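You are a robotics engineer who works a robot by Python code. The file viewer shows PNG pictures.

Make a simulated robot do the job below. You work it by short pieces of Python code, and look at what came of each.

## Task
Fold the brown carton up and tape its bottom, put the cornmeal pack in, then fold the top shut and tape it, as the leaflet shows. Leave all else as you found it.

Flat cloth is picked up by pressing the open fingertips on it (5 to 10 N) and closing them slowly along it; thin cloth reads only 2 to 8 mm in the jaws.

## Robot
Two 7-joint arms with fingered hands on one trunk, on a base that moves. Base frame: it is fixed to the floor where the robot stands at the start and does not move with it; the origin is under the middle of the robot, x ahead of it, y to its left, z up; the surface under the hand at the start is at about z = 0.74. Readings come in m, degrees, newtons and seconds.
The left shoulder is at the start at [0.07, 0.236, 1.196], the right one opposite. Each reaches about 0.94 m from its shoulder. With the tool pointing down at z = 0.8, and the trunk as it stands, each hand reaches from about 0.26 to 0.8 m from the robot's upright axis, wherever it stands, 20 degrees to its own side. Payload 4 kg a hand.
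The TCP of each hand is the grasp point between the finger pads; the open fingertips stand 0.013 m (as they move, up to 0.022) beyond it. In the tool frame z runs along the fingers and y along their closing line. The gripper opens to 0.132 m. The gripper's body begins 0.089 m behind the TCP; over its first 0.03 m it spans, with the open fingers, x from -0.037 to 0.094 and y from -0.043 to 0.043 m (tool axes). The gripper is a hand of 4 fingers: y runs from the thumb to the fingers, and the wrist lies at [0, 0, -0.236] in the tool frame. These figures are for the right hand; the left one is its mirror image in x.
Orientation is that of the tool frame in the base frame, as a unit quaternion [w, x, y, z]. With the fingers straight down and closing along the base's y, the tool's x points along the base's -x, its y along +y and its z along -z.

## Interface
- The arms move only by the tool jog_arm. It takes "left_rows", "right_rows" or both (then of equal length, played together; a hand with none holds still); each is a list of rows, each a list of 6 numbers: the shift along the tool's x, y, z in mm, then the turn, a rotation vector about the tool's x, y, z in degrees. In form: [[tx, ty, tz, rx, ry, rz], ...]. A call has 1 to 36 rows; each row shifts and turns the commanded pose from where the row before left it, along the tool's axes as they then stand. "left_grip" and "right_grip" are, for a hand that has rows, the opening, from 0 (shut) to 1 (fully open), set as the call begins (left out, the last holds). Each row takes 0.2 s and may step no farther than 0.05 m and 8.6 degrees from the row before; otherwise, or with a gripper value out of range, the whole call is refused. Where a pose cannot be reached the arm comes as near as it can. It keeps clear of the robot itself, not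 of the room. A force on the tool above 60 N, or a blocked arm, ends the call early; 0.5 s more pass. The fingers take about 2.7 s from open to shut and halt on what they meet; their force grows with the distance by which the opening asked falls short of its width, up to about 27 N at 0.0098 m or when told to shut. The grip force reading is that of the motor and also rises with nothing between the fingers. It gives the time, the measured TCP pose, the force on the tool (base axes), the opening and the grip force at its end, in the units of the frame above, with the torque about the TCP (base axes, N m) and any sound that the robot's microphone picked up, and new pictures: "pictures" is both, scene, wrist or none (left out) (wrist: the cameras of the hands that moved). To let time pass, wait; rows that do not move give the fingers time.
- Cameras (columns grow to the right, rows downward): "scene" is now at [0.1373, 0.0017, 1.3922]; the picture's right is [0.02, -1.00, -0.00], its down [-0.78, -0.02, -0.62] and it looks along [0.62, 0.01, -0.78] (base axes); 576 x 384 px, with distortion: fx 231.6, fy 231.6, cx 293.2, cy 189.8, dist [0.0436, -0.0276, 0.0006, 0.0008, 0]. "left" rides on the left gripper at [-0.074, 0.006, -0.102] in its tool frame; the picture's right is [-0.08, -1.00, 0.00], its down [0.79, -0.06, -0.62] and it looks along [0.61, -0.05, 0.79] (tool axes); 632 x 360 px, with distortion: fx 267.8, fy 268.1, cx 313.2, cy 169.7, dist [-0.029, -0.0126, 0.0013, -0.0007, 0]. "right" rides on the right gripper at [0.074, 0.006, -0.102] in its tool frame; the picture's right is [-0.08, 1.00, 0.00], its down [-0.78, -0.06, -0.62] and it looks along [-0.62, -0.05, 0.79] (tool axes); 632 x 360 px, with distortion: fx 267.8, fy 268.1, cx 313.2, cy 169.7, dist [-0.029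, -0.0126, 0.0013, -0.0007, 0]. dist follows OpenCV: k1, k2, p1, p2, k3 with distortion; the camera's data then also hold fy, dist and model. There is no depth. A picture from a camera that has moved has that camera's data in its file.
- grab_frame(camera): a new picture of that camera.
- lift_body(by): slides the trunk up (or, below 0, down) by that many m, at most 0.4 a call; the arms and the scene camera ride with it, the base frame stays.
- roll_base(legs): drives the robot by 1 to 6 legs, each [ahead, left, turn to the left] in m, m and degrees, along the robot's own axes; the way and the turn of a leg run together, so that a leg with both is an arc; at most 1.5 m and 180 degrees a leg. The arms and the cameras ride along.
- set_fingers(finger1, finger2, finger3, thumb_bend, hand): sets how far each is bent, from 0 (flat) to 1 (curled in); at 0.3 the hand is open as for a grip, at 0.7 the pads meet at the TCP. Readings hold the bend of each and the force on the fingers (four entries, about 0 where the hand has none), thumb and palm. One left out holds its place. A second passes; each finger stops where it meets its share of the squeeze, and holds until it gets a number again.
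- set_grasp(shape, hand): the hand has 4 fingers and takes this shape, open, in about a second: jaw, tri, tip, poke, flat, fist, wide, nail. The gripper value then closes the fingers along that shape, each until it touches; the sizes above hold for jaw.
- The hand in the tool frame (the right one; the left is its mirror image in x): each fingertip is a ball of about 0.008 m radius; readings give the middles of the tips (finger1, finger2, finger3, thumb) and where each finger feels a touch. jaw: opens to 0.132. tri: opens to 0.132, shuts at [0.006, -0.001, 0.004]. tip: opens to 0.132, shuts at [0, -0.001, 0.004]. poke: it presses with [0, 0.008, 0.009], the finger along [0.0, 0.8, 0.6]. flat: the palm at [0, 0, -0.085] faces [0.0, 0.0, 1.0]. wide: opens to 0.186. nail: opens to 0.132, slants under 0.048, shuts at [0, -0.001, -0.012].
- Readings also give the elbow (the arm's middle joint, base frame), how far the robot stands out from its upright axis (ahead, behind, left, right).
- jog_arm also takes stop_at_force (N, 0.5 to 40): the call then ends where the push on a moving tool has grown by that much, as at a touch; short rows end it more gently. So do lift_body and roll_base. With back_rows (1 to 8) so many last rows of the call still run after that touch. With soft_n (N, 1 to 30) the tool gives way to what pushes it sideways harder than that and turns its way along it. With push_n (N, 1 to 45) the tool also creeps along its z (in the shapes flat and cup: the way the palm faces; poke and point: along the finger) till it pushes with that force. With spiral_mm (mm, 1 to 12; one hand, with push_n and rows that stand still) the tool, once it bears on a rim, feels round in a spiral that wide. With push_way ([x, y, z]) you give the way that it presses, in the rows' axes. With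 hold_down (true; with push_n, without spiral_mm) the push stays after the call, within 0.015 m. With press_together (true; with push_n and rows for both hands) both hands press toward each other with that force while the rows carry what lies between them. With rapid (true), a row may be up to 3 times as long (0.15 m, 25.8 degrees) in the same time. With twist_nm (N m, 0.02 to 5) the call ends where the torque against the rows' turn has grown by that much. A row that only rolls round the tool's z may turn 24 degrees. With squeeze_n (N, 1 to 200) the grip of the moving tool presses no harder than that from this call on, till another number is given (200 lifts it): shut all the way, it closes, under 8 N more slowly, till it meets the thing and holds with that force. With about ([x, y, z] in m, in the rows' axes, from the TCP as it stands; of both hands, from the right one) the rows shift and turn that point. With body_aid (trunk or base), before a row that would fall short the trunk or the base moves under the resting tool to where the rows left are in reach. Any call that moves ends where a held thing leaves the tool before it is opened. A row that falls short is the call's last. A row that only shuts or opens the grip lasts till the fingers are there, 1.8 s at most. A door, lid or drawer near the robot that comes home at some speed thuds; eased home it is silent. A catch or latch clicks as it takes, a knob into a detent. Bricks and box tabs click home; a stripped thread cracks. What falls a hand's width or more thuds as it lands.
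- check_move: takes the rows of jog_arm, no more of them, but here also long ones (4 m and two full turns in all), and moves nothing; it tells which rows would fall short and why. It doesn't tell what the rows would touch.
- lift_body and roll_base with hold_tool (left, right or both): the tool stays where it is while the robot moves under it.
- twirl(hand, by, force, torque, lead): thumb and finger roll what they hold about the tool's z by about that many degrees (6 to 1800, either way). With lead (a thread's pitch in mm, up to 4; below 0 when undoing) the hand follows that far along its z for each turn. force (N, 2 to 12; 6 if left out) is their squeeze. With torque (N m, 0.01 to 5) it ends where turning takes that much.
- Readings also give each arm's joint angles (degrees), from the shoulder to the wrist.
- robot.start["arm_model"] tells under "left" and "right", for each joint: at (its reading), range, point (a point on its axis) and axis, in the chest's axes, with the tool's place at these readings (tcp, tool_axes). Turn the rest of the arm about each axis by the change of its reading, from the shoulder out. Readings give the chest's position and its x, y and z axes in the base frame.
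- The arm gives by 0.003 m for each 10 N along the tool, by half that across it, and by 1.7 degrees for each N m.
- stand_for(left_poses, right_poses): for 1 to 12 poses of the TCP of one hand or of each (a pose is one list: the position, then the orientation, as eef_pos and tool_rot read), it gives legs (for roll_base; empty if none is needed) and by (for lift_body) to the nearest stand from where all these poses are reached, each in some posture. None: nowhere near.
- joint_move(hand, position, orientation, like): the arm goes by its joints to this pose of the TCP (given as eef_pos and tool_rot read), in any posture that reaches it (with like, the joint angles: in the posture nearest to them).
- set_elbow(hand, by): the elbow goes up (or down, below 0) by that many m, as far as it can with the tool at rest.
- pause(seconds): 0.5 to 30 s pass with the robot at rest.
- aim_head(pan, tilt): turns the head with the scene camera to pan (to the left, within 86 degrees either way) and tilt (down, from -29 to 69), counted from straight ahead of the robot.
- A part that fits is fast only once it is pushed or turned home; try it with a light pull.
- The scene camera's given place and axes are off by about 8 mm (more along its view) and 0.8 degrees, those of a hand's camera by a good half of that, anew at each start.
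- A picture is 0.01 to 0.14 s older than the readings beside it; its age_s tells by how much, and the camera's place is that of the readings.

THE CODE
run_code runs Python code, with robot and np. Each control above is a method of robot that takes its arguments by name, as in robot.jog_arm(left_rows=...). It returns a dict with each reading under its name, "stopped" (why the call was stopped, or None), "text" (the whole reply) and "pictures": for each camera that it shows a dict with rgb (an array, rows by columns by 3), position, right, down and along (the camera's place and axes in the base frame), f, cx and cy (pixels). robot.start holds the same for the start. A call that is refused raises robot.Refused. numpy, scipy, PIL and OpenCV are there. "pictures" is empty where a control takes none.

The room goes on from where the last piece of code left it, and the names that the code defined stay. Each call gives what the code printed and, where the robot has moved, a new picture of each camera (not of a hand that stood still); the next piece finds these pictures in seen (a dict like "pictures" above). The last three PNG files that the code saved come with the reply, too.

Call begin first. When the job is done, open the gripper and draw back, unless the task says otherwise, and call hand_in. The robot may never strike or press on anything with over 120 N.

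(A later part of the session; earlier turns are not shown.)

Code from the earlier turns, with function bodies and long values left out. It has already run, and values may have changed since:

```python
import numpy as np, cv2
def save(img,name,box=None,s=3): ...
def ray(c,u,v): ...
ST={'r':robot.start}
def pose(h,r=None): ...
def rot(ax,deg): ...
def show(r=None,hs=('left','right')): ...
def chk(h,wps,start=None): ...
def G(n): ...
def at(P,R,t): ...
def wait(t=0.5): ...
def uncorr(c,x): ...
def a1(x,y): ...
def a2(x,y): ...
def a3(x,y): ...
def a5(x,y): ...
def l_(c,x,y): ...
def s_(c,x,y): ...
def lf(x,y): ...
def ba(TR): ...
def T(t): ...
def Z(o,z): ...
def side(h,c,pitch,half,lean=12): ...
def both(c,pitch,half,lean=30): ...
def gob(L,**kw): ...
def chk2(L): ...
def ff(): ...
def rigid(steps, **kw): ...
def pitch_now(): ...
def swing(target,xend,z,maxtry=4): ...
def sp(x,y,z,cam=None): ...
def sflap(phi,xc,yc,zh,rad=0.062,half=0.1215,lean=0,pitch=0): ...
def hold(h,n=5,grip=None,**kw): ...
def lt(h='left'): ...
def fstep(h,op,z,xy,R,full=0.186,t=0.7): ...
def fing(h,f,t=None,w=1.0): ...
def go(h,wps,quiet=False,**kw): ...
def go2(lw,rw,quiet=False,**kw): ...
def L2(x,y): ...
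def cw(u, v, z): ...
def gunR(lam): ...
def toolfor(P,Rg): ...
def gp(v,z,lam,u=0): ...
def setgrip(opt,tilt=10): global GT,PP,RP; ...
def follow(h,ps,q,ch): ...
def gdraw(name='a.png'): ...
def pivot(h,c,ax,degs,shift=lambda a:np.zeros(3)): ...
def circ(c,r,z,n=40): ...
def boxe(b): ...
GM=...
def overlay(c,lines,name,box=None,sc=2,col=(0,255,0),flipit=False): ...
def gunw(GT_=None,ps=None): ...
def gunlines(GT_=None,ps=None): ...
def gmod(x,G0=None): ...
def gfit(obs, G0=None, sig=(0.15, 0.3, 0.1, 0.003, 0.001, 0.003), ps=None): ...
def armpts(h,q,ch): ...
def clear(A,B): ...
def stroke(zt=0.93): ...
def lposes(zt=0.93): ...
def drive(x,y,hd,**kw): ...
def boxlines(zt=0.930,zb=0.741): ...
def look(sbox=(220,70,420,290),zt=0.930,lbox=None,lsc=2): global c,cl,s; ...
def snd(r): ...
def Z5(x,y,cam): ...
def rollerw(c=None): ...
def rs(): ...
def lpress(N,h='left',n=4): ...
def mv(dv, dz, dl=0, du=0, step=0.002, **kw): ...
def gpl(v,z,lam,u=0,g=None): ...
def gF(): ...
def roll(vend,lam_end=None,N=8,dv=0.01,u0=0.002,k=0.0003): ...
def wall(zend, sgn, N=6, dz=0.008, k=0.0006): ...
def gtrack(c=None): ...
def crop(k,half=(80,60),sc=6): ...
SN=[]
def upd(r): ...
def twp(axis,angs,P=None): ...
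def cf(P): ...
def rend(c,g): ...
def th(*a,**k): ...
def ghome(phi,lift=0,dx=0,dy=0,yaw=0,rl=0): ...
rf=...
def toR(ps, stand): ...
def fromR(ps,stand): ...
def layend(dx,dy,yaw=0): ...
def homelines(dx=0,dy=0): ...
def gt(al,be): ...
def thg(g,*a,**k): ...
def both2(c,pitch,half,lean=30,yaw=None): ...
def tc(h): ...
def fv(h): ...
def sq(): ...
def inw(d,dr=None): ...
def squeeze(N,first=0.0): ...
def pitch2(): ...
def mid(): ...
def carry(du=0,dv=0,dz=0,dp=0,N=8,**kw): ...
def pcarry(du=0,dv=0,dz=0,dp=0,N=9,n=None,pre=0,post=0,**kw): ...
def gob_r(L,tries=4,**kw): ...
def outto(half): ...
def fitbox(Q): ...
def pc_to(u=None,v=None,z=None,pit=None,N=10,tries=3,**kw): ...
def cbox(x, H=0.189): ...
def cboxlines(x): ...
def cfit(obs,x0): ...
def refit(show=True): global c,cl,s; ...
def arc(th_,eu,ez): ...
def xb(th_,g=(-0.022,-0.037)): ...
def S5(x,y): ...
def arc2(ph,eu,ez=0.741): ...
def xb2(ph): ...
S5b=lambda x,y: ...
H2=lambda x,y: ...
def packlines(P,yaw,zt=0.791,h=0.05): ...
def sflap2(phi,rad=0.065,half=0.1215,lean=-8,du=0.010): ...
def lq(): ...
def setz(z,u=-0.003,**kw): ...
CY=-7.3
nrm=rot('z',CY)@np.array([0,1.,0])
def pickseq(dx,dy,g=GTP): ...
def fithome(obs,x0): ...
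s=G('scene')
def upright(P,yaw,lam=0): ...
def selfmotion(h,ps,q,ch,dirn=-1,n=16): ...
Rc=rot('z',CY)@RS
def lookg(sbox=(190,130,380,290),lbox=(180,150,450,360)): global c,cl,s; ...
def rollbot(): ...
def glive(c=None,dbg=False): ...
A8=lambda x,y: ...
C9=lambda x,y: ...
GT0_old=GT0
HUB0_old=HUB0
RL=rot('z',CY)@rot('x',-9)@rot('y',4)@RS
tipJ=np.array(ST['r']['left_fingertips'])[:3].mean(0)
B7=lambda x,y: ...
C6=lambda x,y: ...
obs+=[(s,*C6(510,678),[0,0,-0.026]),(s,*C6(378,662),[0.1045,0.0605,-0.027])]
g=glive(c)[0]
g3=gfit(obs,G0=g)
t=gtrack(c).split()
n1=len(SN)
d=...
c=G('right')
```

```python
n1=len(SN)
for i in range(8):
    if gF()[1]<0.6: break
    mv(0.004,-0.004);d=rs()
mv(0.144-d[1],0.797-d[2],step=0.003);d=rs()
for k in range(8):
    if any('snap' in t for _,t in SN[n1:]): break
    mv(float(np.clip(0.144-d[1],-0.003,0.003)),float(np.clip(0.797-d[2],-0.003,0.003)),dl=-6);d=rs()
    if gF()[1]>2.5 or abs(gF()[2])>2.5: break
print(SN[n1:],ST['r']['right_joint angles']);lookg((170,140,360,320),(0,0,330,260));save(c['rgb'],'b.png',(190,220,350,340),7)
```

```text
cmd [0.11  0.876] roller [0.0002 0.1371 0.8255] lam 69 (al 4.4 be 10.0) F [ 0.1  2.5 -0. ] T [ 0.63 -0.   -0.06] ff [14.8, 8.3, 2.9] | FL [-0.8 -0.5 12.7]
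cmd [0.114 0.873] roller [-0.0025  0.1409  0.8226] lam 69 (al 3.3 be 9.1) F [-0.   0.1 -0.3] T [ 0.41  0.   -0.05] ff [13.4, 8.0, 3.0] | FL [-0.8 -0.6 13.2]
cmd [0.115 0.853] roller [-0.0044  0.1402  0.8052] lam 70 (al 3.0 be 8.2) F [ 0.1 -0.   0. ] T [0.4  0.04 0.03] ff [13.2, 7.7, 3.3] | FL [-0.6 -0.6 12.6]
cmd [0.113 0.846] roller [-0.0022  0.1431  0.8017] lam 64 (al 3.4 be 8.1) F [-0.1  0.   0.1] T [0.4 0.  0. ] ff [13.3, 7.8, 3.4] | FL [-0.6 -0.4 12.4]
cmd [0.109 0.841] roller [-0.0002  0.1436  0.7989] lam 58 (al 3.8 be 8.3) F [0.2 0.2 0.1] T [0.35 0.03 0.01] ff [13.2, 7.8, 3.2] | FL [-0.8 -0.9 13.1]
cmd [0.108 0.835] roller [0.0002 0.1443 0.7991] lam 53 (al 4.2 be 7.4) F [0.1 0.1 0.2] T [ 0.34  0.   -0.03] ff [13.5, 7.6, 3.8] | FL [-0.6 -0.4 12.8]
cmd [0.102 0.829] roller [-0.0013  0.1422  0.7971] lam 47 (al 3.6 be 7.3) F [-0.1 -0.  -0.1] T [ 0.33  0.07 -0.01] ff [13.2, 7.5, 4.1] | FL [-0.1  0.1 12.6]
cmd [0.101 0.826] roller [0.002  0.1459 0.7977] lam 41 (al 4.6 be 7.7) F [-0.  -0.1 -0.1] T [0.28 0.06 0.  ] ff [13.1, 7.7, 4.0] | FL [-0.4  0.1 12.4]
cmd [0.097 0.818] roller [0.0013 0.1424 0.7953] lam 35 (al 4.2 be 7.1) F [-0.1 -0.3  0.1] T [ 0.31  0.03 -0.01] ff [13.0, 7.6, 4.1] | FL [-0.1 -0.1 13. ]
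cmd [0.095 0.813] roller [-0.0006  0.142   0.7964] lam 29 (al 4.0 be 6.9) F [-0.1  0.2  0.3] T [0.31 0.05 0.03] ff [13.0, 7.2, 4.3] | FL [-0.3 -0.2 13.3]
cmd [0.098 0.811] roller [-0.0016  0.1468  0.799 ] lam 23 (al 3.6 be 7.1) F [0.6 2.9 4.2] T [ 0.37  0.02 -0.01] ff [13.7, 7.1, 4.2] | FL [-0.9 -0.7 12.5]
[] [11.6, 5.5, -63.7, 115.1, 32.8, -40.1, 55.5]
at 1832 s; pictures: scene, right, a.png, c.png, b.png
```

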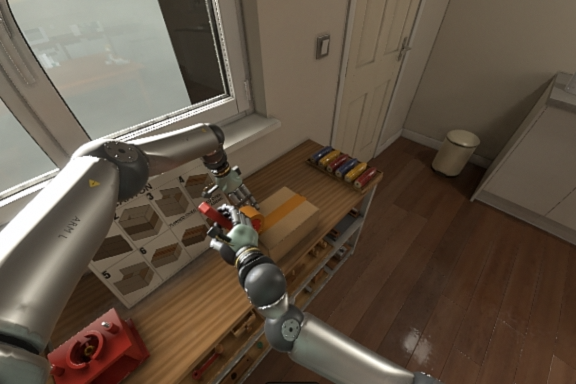

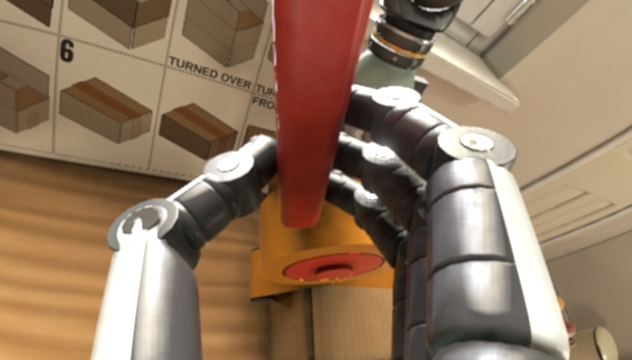

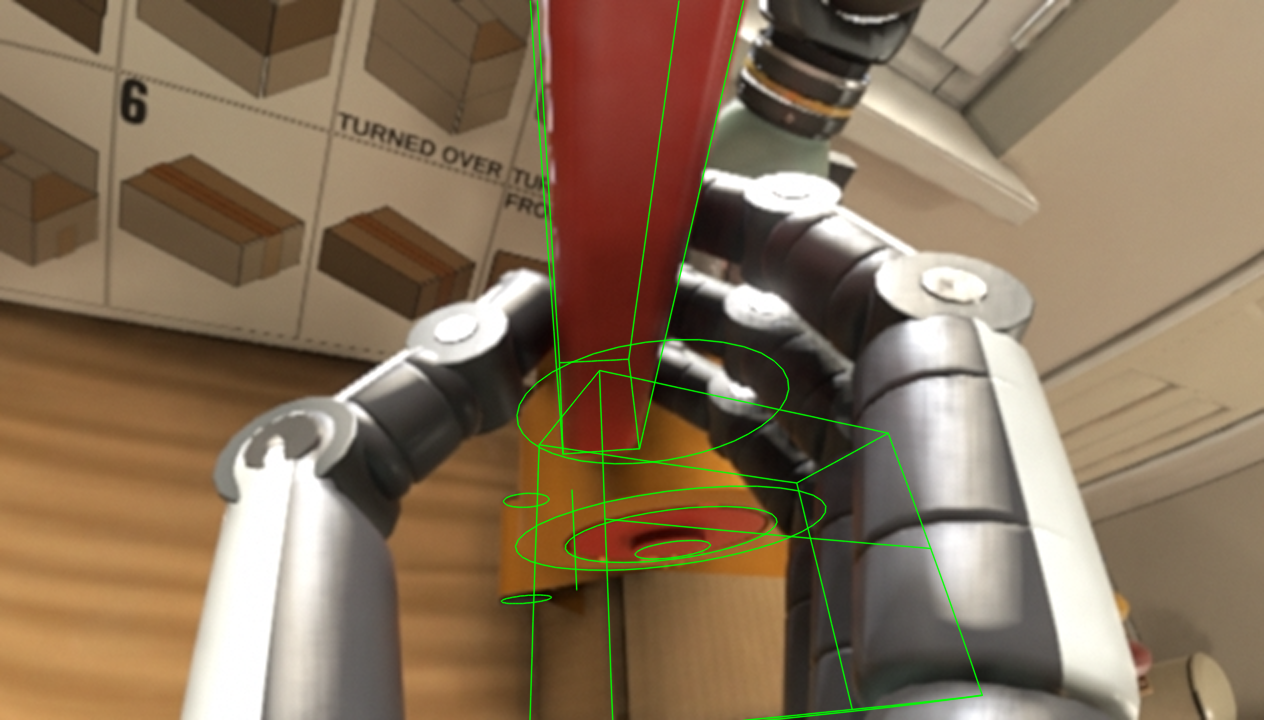

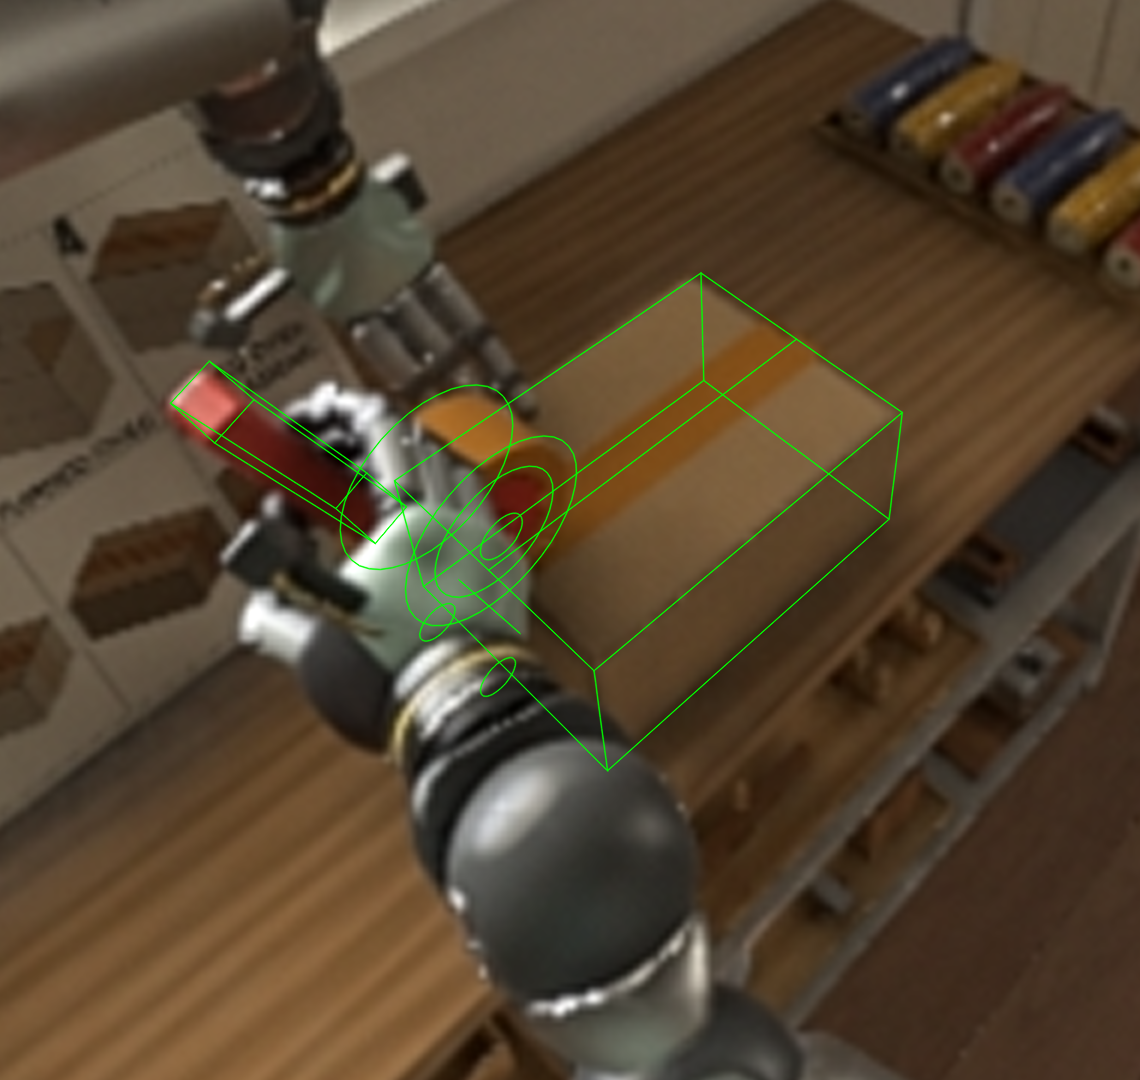

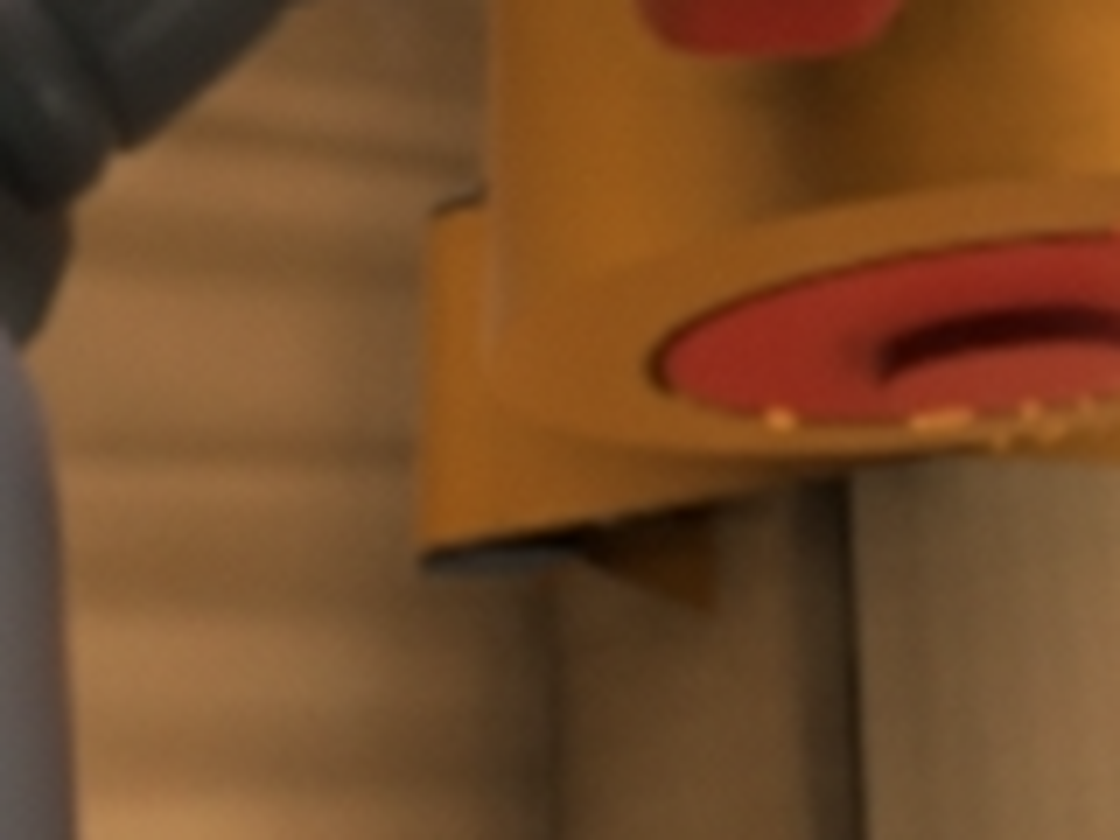

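```python
def onv(c_,u,v,vv):
    o,dd=ray(c_,u,v);o=cf(o);dd=rot('z',-CY)@dd;return o+dd*(vv-o[1])/dd[1]
B7b=lambda x,y:(190+(x+0.5)/7-0.5,220+(y+0.5)/7-0.5)
print('anchor',onv(c,*B7b(715,605),0.1225),onv(c,*B7b(716,520),0.1225),'edge',onv(c,*B7b(822,700),0.1225),onv(c,*B7b(858,700),0.119),'foot',onv(c,*B7b(548,700),0.1225))
P,Rg=gunw(glive(c)[0]);print(cf(P),cf(P+Rg@np.array([0.012,0.026,0])),cf(P+Rg@np.array([0.104,0.06,0])))
```

```text
anchor [-0.0375  0.1225  0.8197] [-0.0266  0.1225  0.8205] edge [-0.0538  0.1225  0.8523] [-0.0541  0.119   0.8552] foot [-0.0401  0.1225  0.7487]
[-0.0016  0.1468  0.799 ] [-0.0011  0.1275  0.8201] [-0.0039  0.1318  0.9181]
at 1832 s; pictures: none, as the robot has not moved
```

```python
n1=len(SN)
mv(0.0,0.003,dl=14);d=rs()
mv(0.143-d[1],0.782-d[2],step=0.002,stop_at_force=3);d=rs()
for k in range(8):
    if any('snap' in t for _,t in SN[n1:]): break
    if gF()[1]>2.5 or abs(gF()[2])>2.5: break
    mv(float(np.clip(0.140-d[1],-0.002,0.002)),float(np.clip(0.782-d[2],-0.002,0.002)),dl=-2);d=rs()
    P,Rg=gunw(glive()[0]);print('   blade',cf(P+Rg@np.array([0.012,0.026,0])))
print(SN[n1:],ST['r']['right_joint angles']);c=G('right');save(c['rgb'],'b.png',(190,220,350,340),7)
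```

```text
cmd [0.101 0.825] roller [0.0002 0.1422 0.8031] lam 38 (al 5.3 be 6.9) F [ 0.2  0.3 -0.2] T [0.27 0.02 0.  ] ff [12.9, 7.0, 5.0] | FL [-1.1 -0.1 12.8]
cmd [0.102 0.805] roller [-0.0053  0.1465  0.7807] lam 37 (al 3.2 be 7.1) F [-0.2 -0.1 -0.6] T [ 0.29 -0.   -0.04] ff [12.9, 7.1, 5.2] | FL [-0.9 -0.1 12.8]
cmd [0.1   0.806] roller [-0.0032  0.1468  0.7826] lam 34 (al 3.2 be 7.6) F [0.4 1.8 1.3] T [ 0.33  0.03 -0.03] ff [13.4, 7.1, 4.8] | FL [-0.8 -0.3 13. ]
   blade [-0.0027  0.1322  0.8072]
cmd [0.098 0.804] roller [-0.0009  0.1433  0.784 ] lam 33 (al 4.6 be 7.6) F [1.2 5.6 5.9] T [0.48 0.02 0.02] ff [14.2, 7.2, 4.7] | FL [-0.7 -1.  12.6]
   blade [-0.0001  0.1282  0.8083]
[] [10.6, 3.3, -70.9, 109.5, 41.5, -32.3, 43.1]
at 1841 s; pictures: scene, right, b.png
```

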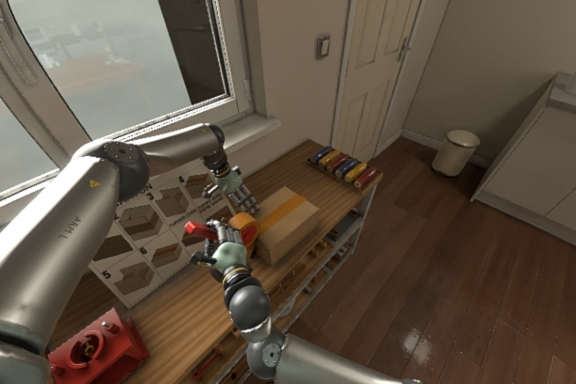

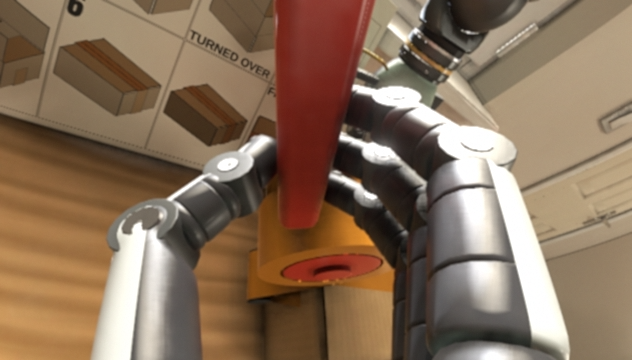

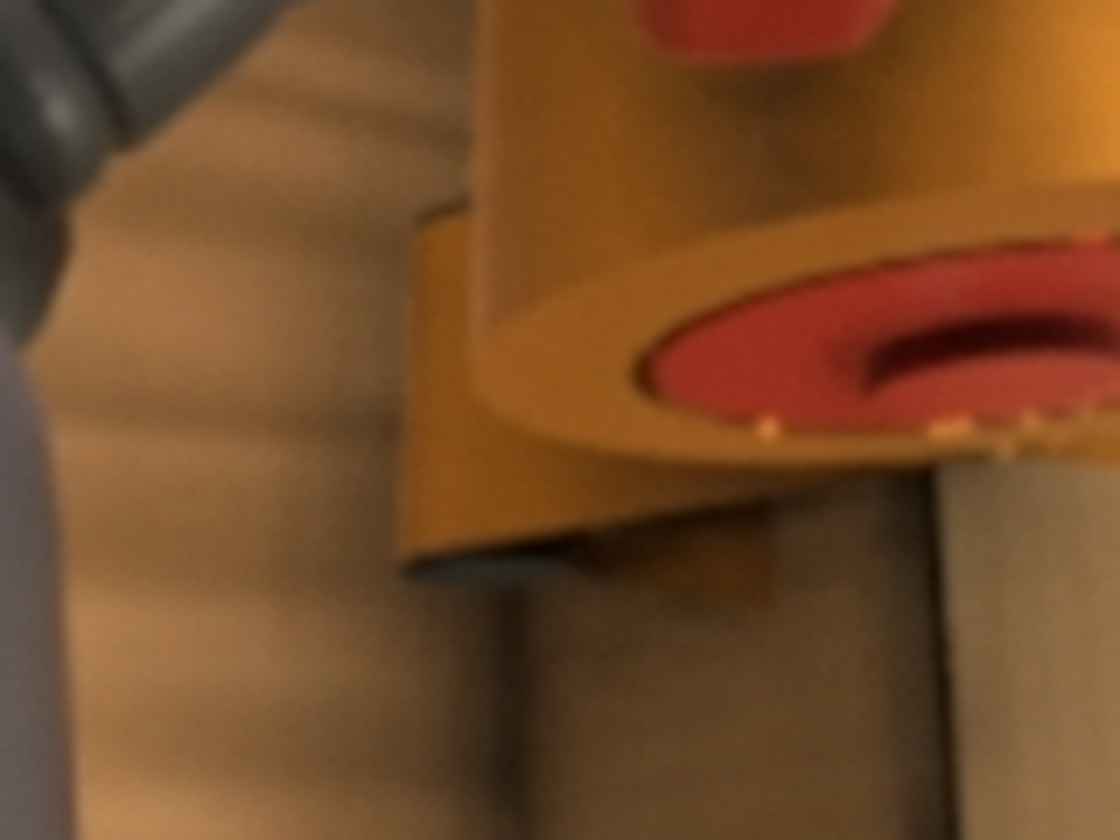

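```python
n1=len(SN)
mv(0.004,0.008,dl=10);d=rs()
mv(0.146-d[1],0.82-d[2],dl=14,step=0.003);d=rs()
mv(0.142-d[1],0.842-d[2],dl=14,step=0.003);d=rs();print(ST['r']['right_joint angles'])
for i in range(12):
    f=gF()[1]
    if len(SN)>n1 or f>5.5: break
    mv(-0.003 if f<2.0 else -0.0015,float(np.clip(0.840-d[2],-0.003,0.003)),du=0.0005);d=rs()
print(SN[n1:]);c=G('right');save(c['rgb'],'b.png',(170,220,330,340),7)
```

```text
cmd [0.104 0.817] roller [-0.0054  0.1459  0.7883] lam 43 (al 2.9 be 7.3) F [0.2 0.1 0.1] T [ 0.35  0.03 -0.02] ff [13.1, 7.3, 5.0] | FL [-0.8 -0.2 12.5]
cmd [0.114 0.859] roller [-0.0019  0.1496  0.8184] lam 56 (al 3.1 be 8.1) F [ 0.1  0.2 -0. ] T [ 0.34  0.04 -0.01] ff [13.3, 7.2, 4.6] | FL [-0.7 -0.4 12.7]
cmd [0.115 0.888] roller [-0.0046  0.1407  0.8394] lam 69 (al 3.0 be 8.5) F [ 0.1  0.1 -0. ] T [0.34 0.   0.03] ff [12.8, 7.8, 4.2] | FL [-0.2 -0.1 12.3]
[29.6, -8.6, -110.1, 86.1, 79.6, -29.4, 22.0]
cmd [0.112 0.89 ] roller [-0.0045  0.1392  0.839 ] lam 69 (al 2.6 be 9.1) F [ 0.   0.3 -0.1] T [0.45 0.03 0.02] ff [13.5, 8.0, 4.0] | FL [-0.8 -0.4 12.5]
cmd [0.111 0.89 ] roller [-0.0039  0.1392  0.8369] lam 68 (al 2.3 be 9.9) F [0.  1.8 0.3] T [ 0.59  0.01 -0.01] ff [14.5, 8.3, 3.5] | FL [-1.1 -0.4 13. ]
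cmd [0.108 0.893] roller [-0.0048  0.1395  0.8352] lam 66 (al 1.6 be 11.4) F [0.3 3.6 0.2] T [ 0.74  0.05 -0.01] ff [16.4, 8.5, 2.9] | FL [-0.5 -0.8 12.7]
cmd [0.108 0.894] roller [-0.005   0.1403  0.8357] lam 66 (al 1.5 be 11.7) F [-0.1  4.1  0.4] T [ 0.8   0.02 -0.07] ff [16.6, 8.8, 2.3] | FL [-0.6 -0.7 13.1]
[(1855.1, 'heard: rip')]
at 1855 s; pictures: scene, right, b.png
```

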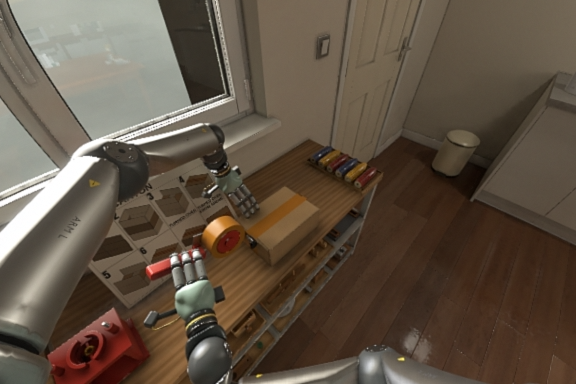

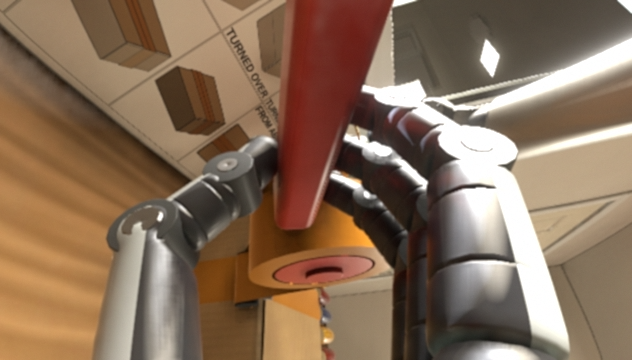

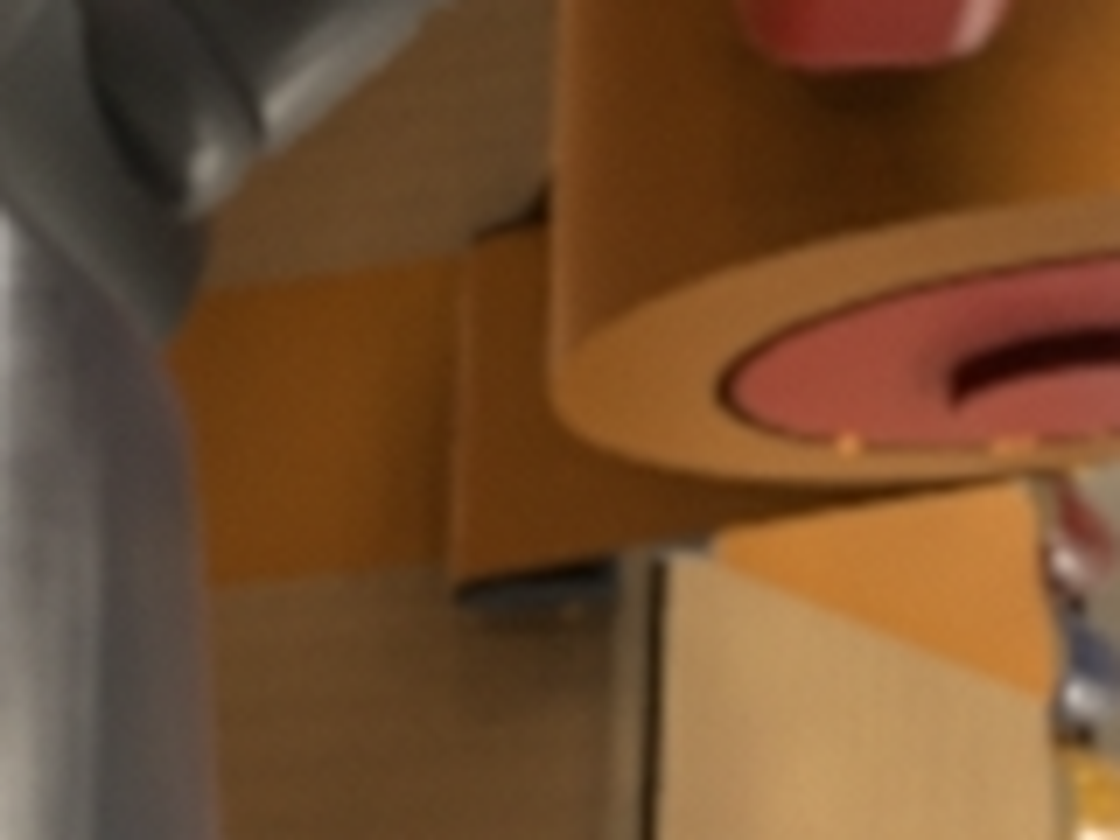

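```python
n1=len(SN)
for i in range(8):
    if gF()[1]<0.6: break
    mv(0.004,-0.004);d=rs()
mv(0.144-d[1],0.800-d[2],dl=-10,step=0.003);d=rs()
for k in range(10):
    if any('snap' in t for _,t in SN[n1:]): break
    if gF()[1]>2.5 or abs(gF()[2])>2.5: break
    P,Rg=gunw(glive()[0]);lam=np.degrees(np.arctan2(Rg[:,0]@nrm,Rg[2,0]))
    mv(float(np.clip(0.143-d[1],-0.002,0.002)),float(np.clip(0.799-d[2],-0.002,0.002)),dl=-7 if lam>42 else -3);d=rs()
    P,Rg=gunw(glive()[0]);print('   blade',cf(P+Rg@np.array([0.012,0.026,0])))
print(SN[n1:],ST['r']['right_joint angles']);c=G('right');save(c['rgb'],'b.png',(190,220,350,340),7)
```

```text
cmd [0.111 0.892] roller [-0.0028  0.1412  0.8353] lam 67 (al 2.5 be 11.1) F [-0.4  1.  -0.1] T [ 0.53  0.04 -0.04] ff [14.5, 8.2, 2.8] | FL [-0.7 -0.3 13.2]
cmd [0.11  0.892] roller [-0.0014  0.1396  0.8366] lam 68 (al 2.8 be 10.5) F [ 0.1  0.2 -0.3] T [ 0.49  0.08 -0.04] ff [14.1, 8.0, 2.8] | FL [-0.4 -0.2 12.7]
cmd [0.107 0.85 ] roller [0.0024 0.1414 0.8049] lam 60 (al 4.1 be 9.0) F [ 0.3 -0.5 -0. ] T [0.33 0.06 0.  ] ff [13.6, 7.6, 2.9] | FL [-0.5 -0.7 13. ]
cmd [0.104 0.841] roller [0.0017 0.1432 0.8017] lam 52 (al 3.6 be 8.7) F [-0.2 -0.3 -0. ] T [ 0.32  0.04 -0.02] ff [13.4, 7.7, 3.0] | FL [-0.2 -0.1 13. ]
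   blade [0.0021 0.1369 0.8297]
cmd [0.099 0.836] roller [0.0034 0.143  0.8013] lam 45 (al 3.9 be 8.8) F [ 0.  -0.1  0.4] T [ 0.34  0.04 -0.01] ff [13.3, 7.6, 3.1] | FL [-0.4 -0.2 13.1]
   blade [0.0081 0.1283 0.8332]
cmd [0.096 0.827] roller [0.0083 0.1366 0.802 ] lam 41 (al 6.2 be 7.2) F [-0.3  0.1 -0.2] T [0.31 0.03 0.01] ff [13.1, 7.2, 3.8] | FL [-0.4 -0.1 12.7]
   blade [0.0052 0.1292 0.8245]
cmd [0.097 0.824] roller [0.0063 0.1388 0.8017] lam 38 (al 6.2 be 7.2) F [-0.3 -0.3 -0.2] T [0.28 0.05 0.03] ff [13.0, 7.4, 3.9] | FL [-0.5 -0.4 12.3]
   blade [0.0067 0.1257 0.8271]
cmd [0.096 0.82 ] roller [0.0067 0.1384 0.8002] lam 35 (al 6.1 be 6.9) F [ 0.  -0.1 -0.1] T [ 0.28  0.04 -0.02] ff [12.9, 7.4, 4.0] | FL [-0.1  0.2 12.2]
   blade [0.007  0.1242 0.8251]
cmd [0.097 0.816] roller [0.0068 0.1403 0.7988] lam 32 (al 6.1 be 6.9) F [ 0.2  0.5 -0.1] T [ 0.27 -0.01  0.  ] ff [12.8, 7.3, 4.1] | FL [-0.5 -0.3 13. ]
   blade [0.0072 0.1248 0.8229]
cmd [0.099 0.813] roller [0.0057 0.1428 0.7981] lam 29 (al 6.1 be 6.9) F [ 0.1 -0.1 -0.3] T [0.28 0.03 0.03] ff [12.6, 7.3, 4.3] | FL [-0.6 -0.1 12.7]
   blade [0.0034 0.1297 0.8194]
   SOUND heard snap
cmd [0.099 0.81 ] roller [0.0024 0.1487 0.7957] lam 25 (al 4.2 be 7.6) F [-0.4  0.2 -0.1] T [0.25 0.04 0.03] ff [12.5, 7.3, 4.4] | FL [-0.3  0.2 12.8]
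   blade [0.0027 0.1301 0.8175]
[(1873.3, 'heard: snap')] [12.2, 4.4, -66.3, 113.4, 36.5, -38.8, 52.1]
at 1874 s; pictures: scene, right, b.png
```

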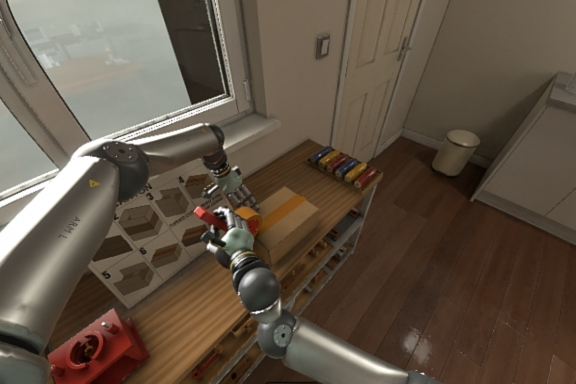

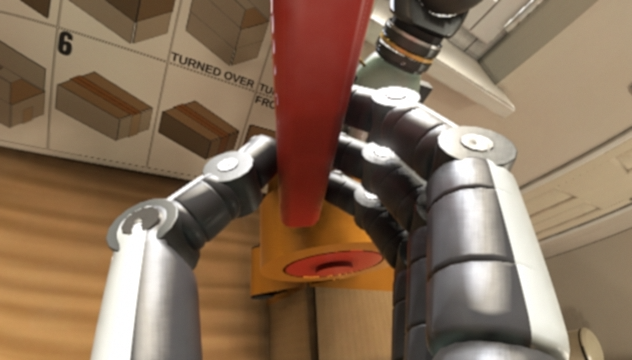

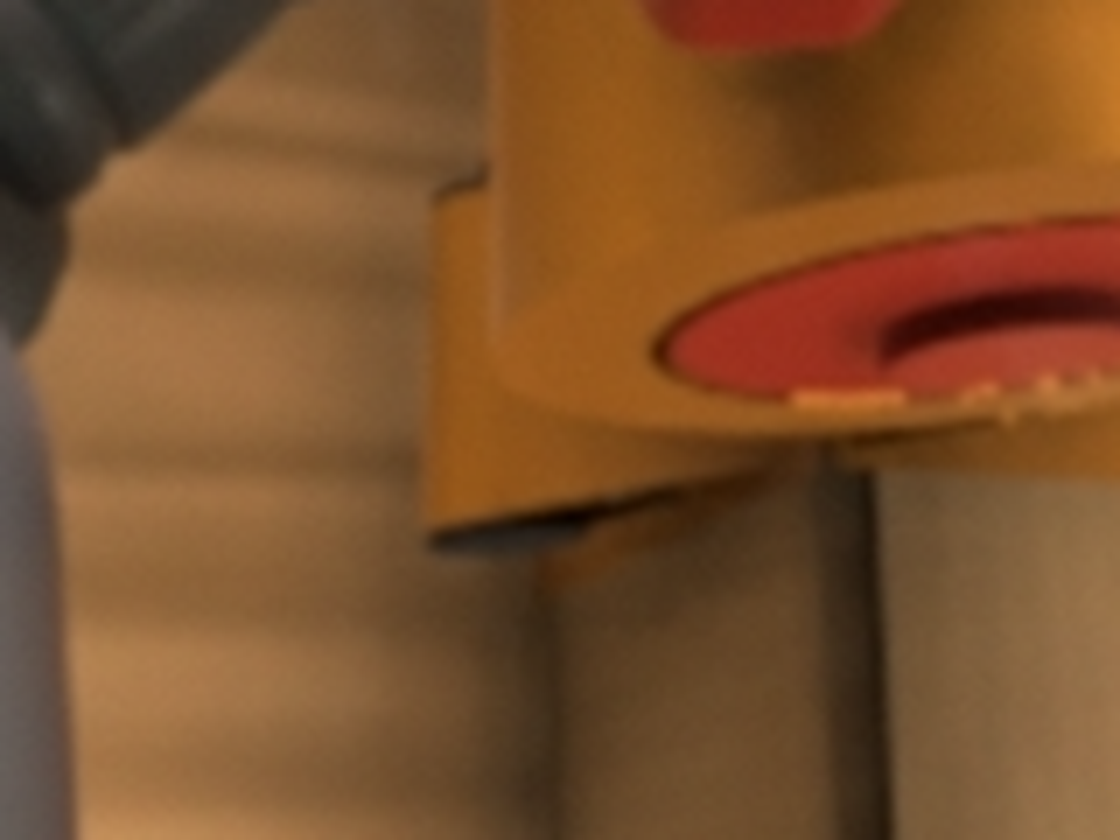

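```python
n1=len(SN)
mv(0.02,0.008,step=0.004);mv(0.03,0.10,step=0.012,dl=-10);d=rs()
for k in range(4):
    r=go('left',[at(cw(0.066,0.06,0.90),RL,tipJ)],step=0.008,quiet=True)
    if not r['stopped']: break
mv(0.0,0.0,du=-0.06,step=0.012);wait();print(SN[n1:])
c=G('right');s=G('scene');cl=G('left');save(s['rgb'],'c.png',(200,160,350,290),7);save(c['rgb'],'b.png',(250,180,500,360),4)
```

```text
cmd [0.146 0.911] roller [0.0024 0.1963 0.9059] lam 15 (al 3.9 be 7.2) F [0.3 0.1 0.3] T [0.2  0.02 0.02] ff [11.7, 7.4, 5.4] | FL [-0.2 -0.2 13. ]
[]
at 1883 s; pictures: scene, right, left, c.png, b.png
```

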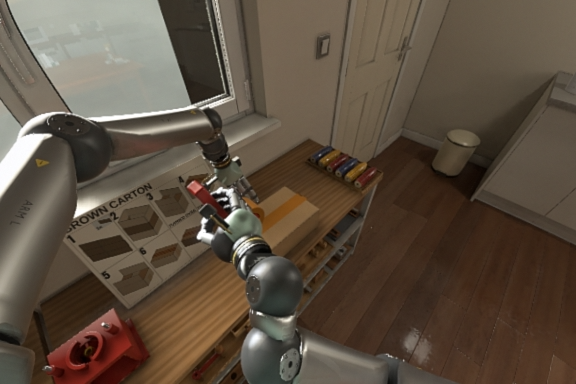

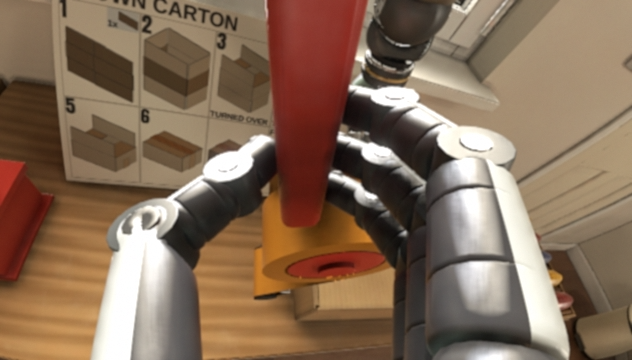

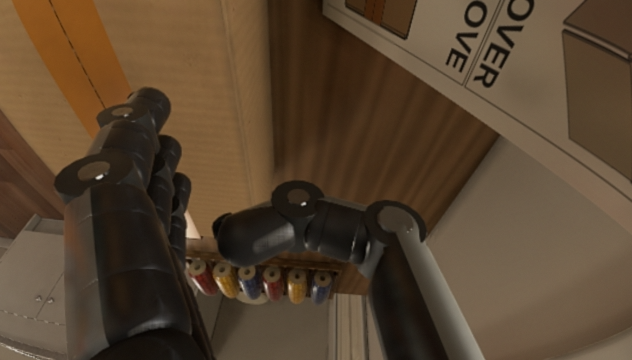

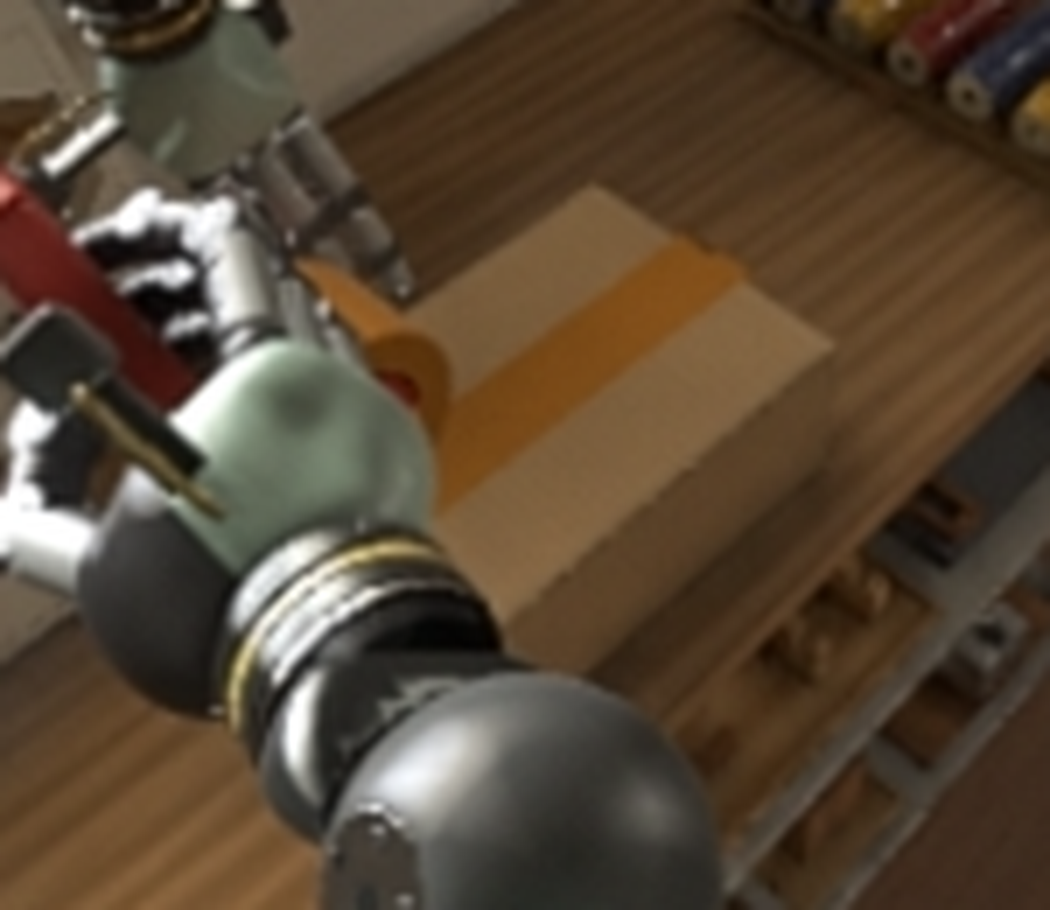

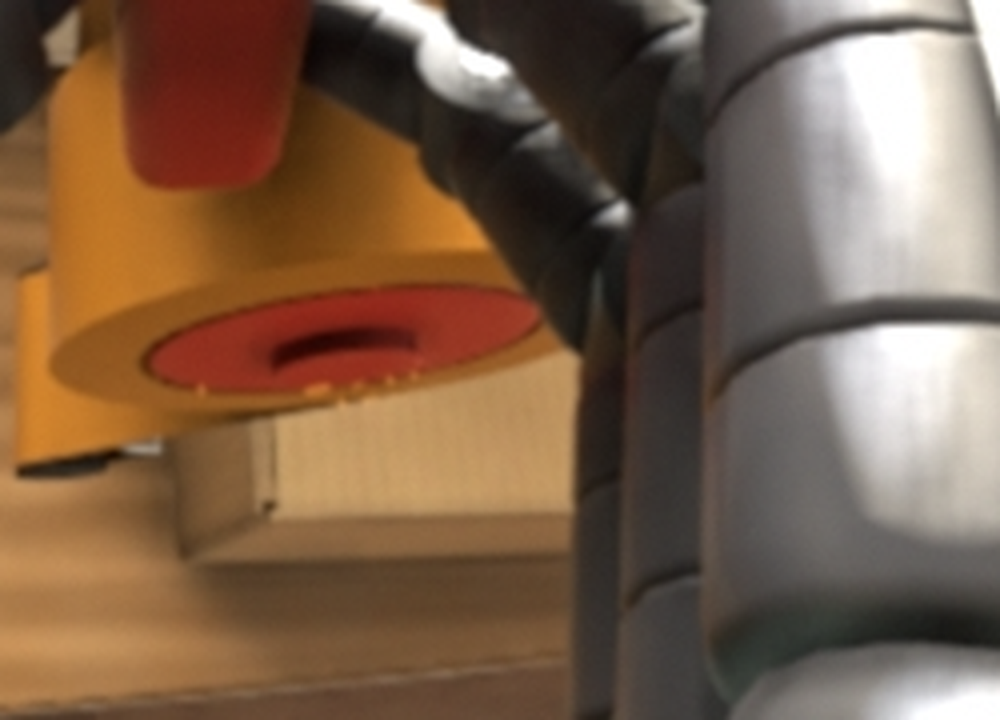

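```python
GT=glive()[0];X,Y,H=ST['r']['robot x, y, heading']
W=[gp(0.17,0.95,12,-0.08),gp(0.05,0.96,0,-0.15),upright(rf(0.58,-0.18,0.96),H+44.7,-5)]
r=go('right',W,step=0.02,dstep=3,quiet=True);wait();print(ST['r']['right_joint angles'],ST['r']['right_elbow'],gtrack())
r=go('left',[(cw(0.1,0.10,0.95),RL),(cw(0,0.22,0.93),Rc)],quiet=True,step=0.025);fing('left',0.3,0.3,1.0)
cl=G('left');s=G('scene');save(cl['rgb'],'a.png',(150,0,480,260),4);save(s['rgb'],'c.png',(200,160,350,290),7)
```

```text
[19.2, -5.6, -70.7, 134.4, 75.6, -61.7, 20.0] [0.2001, 0.058, 0.942] hub left 288 bottom 277 area 1464
at 1889 s; pictures: scene, right, left, a.png, c.png
```

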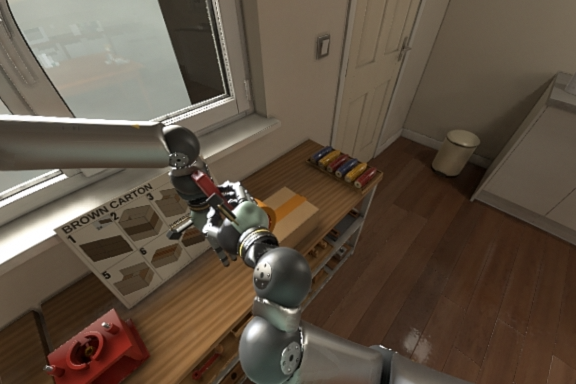

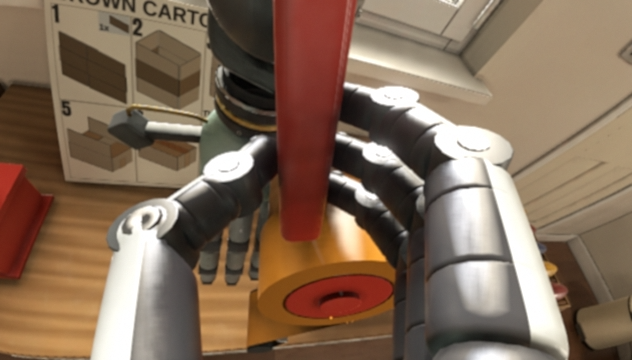

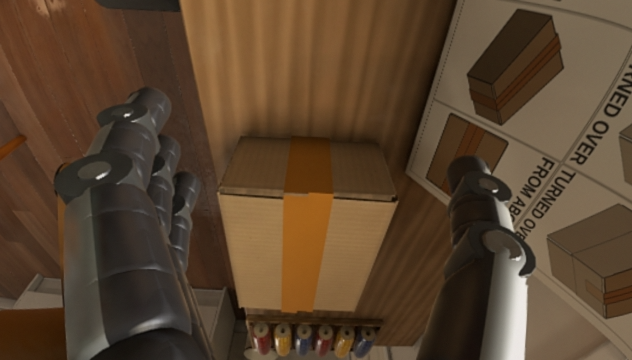

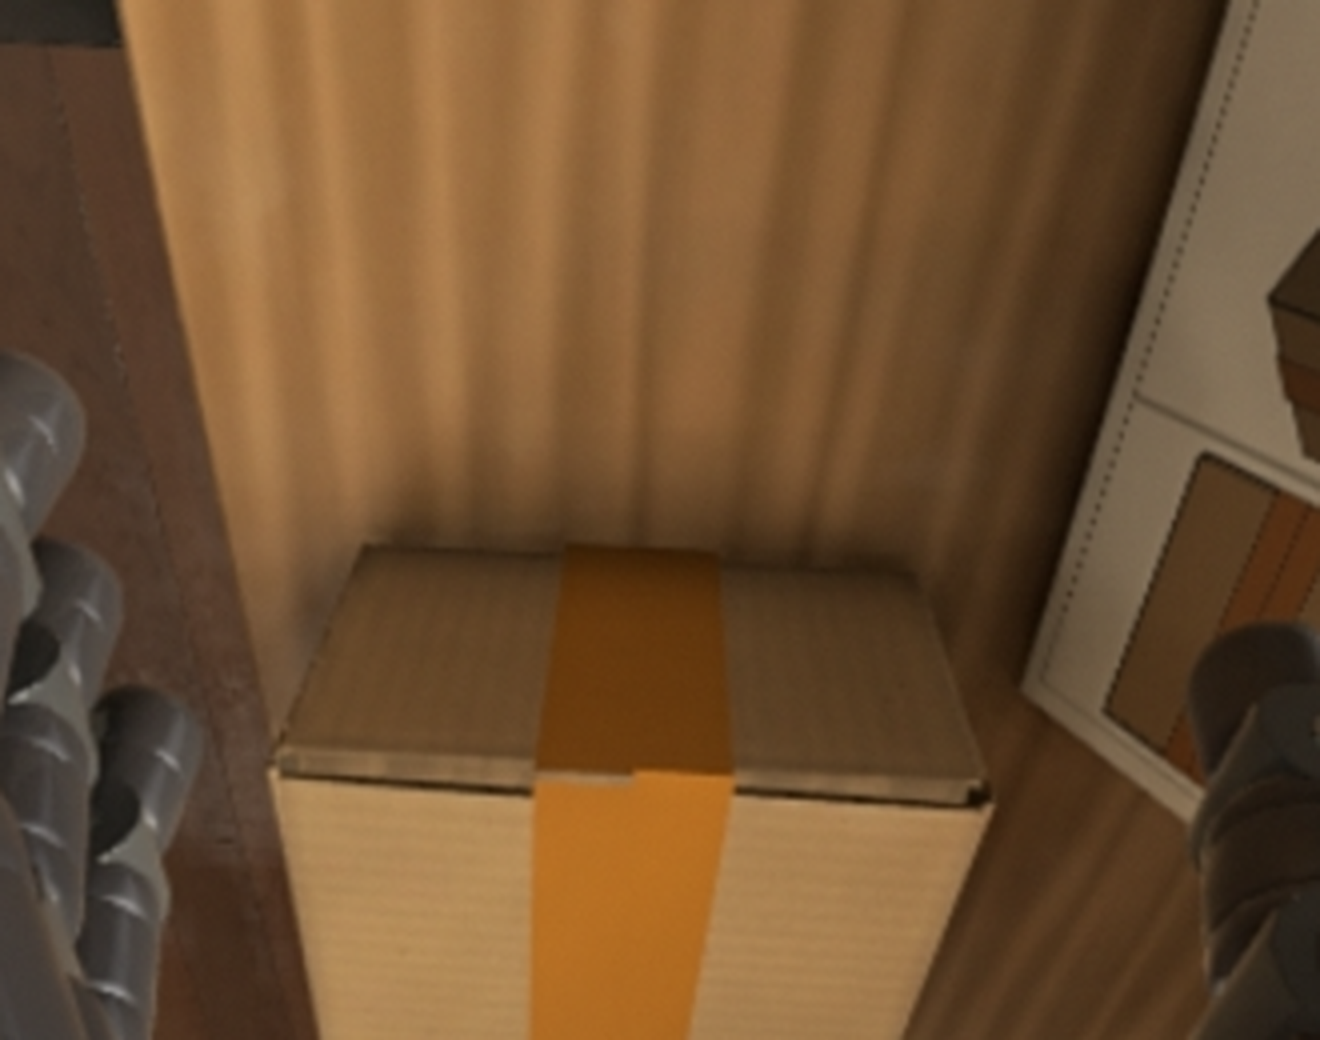

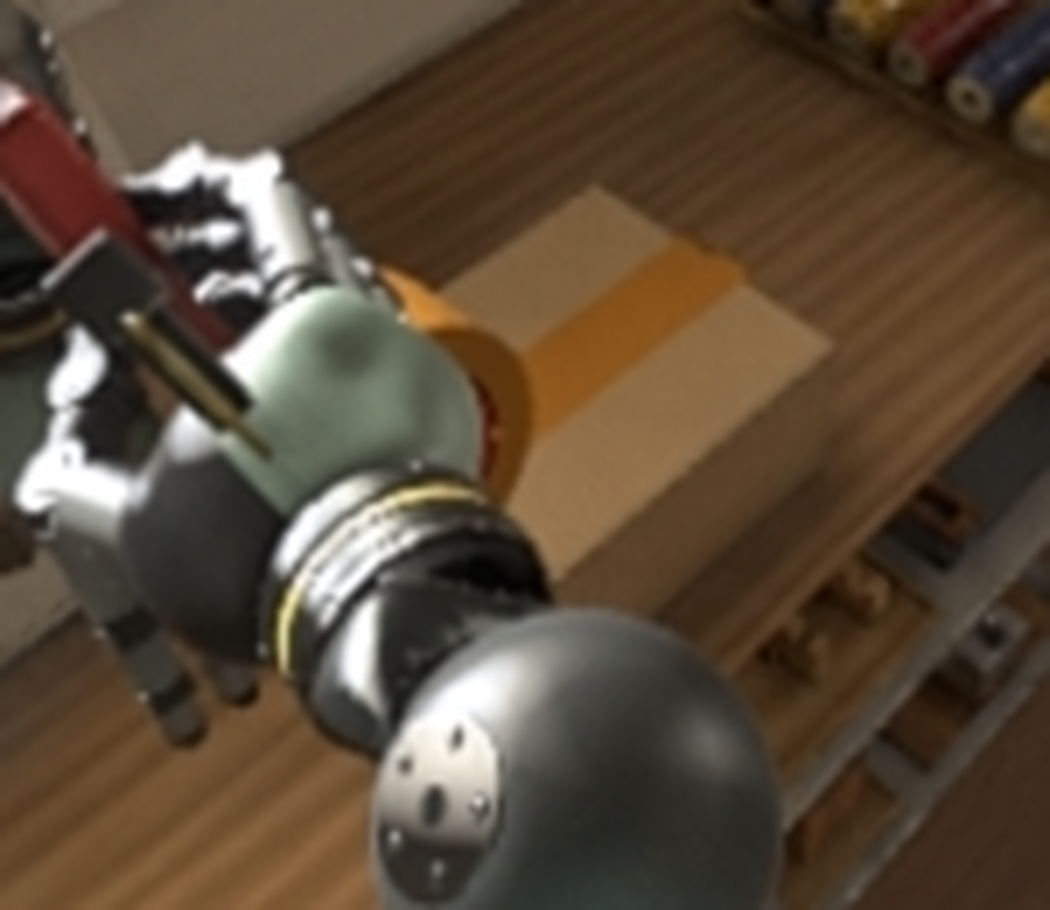

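```python
show();print(cf(pose('right')[0]),cf(pose('left')[0]),ST['r']['right_torque'],ST['r']['right_joint angles'],ST['r']['right_bend'])
r=go('left',[(cw(0.07,0.22,0.94),Rc)],quiet=True,step=0.012);wait();show();print(gtrack(),glive(None,True)[1:],ST['r']['right_torque'])
chk('right',[gp(0.05,0.96,0,-0.15),upright(rf(0.58,-0.18,0.96),H+44.7,-5)])
```

```text
L [0.6829 0.0442 0.9318] z [-0. -0. -1.] y [-0.99  0.13 -0.  ] F [1.7, -1.2, -1.2] w 0.1348 gf 0.5 ff [0.0, 0.0, 2.2, 0.1, 0.0, 0.0]
R [0.6092 0.0361 1.1267] z [ 0.92 -0.29 -0.26] y [-0.17 -0.91  0.38] F [-1.9, 0.5, -2.3] w 0.0179 gf 26.9 ff [12.7, 8.7, 4.5, 0.0, 26.8, 0.0]
[-0.0705  0.2057  1.1267] [0.0016 0.2231 0.9318] [0.22, 0.25, -0.01] [19.2, -5.6, -70.5, 134.4, 75.7, -62.0, 19.9] [0.64, 0.67, 0.68, 0.63]
L [0.7475 0.031  0.9399] z [ 0.  0. -1.] y [-0.99  0.13 -0.  ] F [-0.3, 0.6, 0.6] w 0.1362 gf 0.0 ff [0.0, 0.0, 0.0, 0.0, 0.0, 0.1]
R [0.6093 0.0364 1.1268] z [ 0.93 -0.28 -0.25] y [-0.18 -0.91  0.38] F [0.4, 0.1, -4.1] w 0.0173 gf 27.3 ff [13.9, 7.0, 3.6, 0.0, 25.9, 0.0]
no roller [[13, 3, 30, 9, 134]]
hub left 289 bottom 300 area 2383 (-3.9810734463276845, 5.884745762711864) [0.16, -0.1, 0.0]
right hand would fall short: row 1, 2 (row 1: the arm would meet the robot's body; short by 0.136 m and 10.0 degrees; another posture of the arm reaches the last pose; with body_aid the robot looks for a place from which the rows are in reach)
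right fingertips at the last pose, as now bent (base frame): [[0.43, -0.324, 1.185], [0.423, -0.321, 1.164], [0.416, -0.319, 1.142], [0.429, -0.287, 1.162]]
at 1892 s; pictures: scene, left
```

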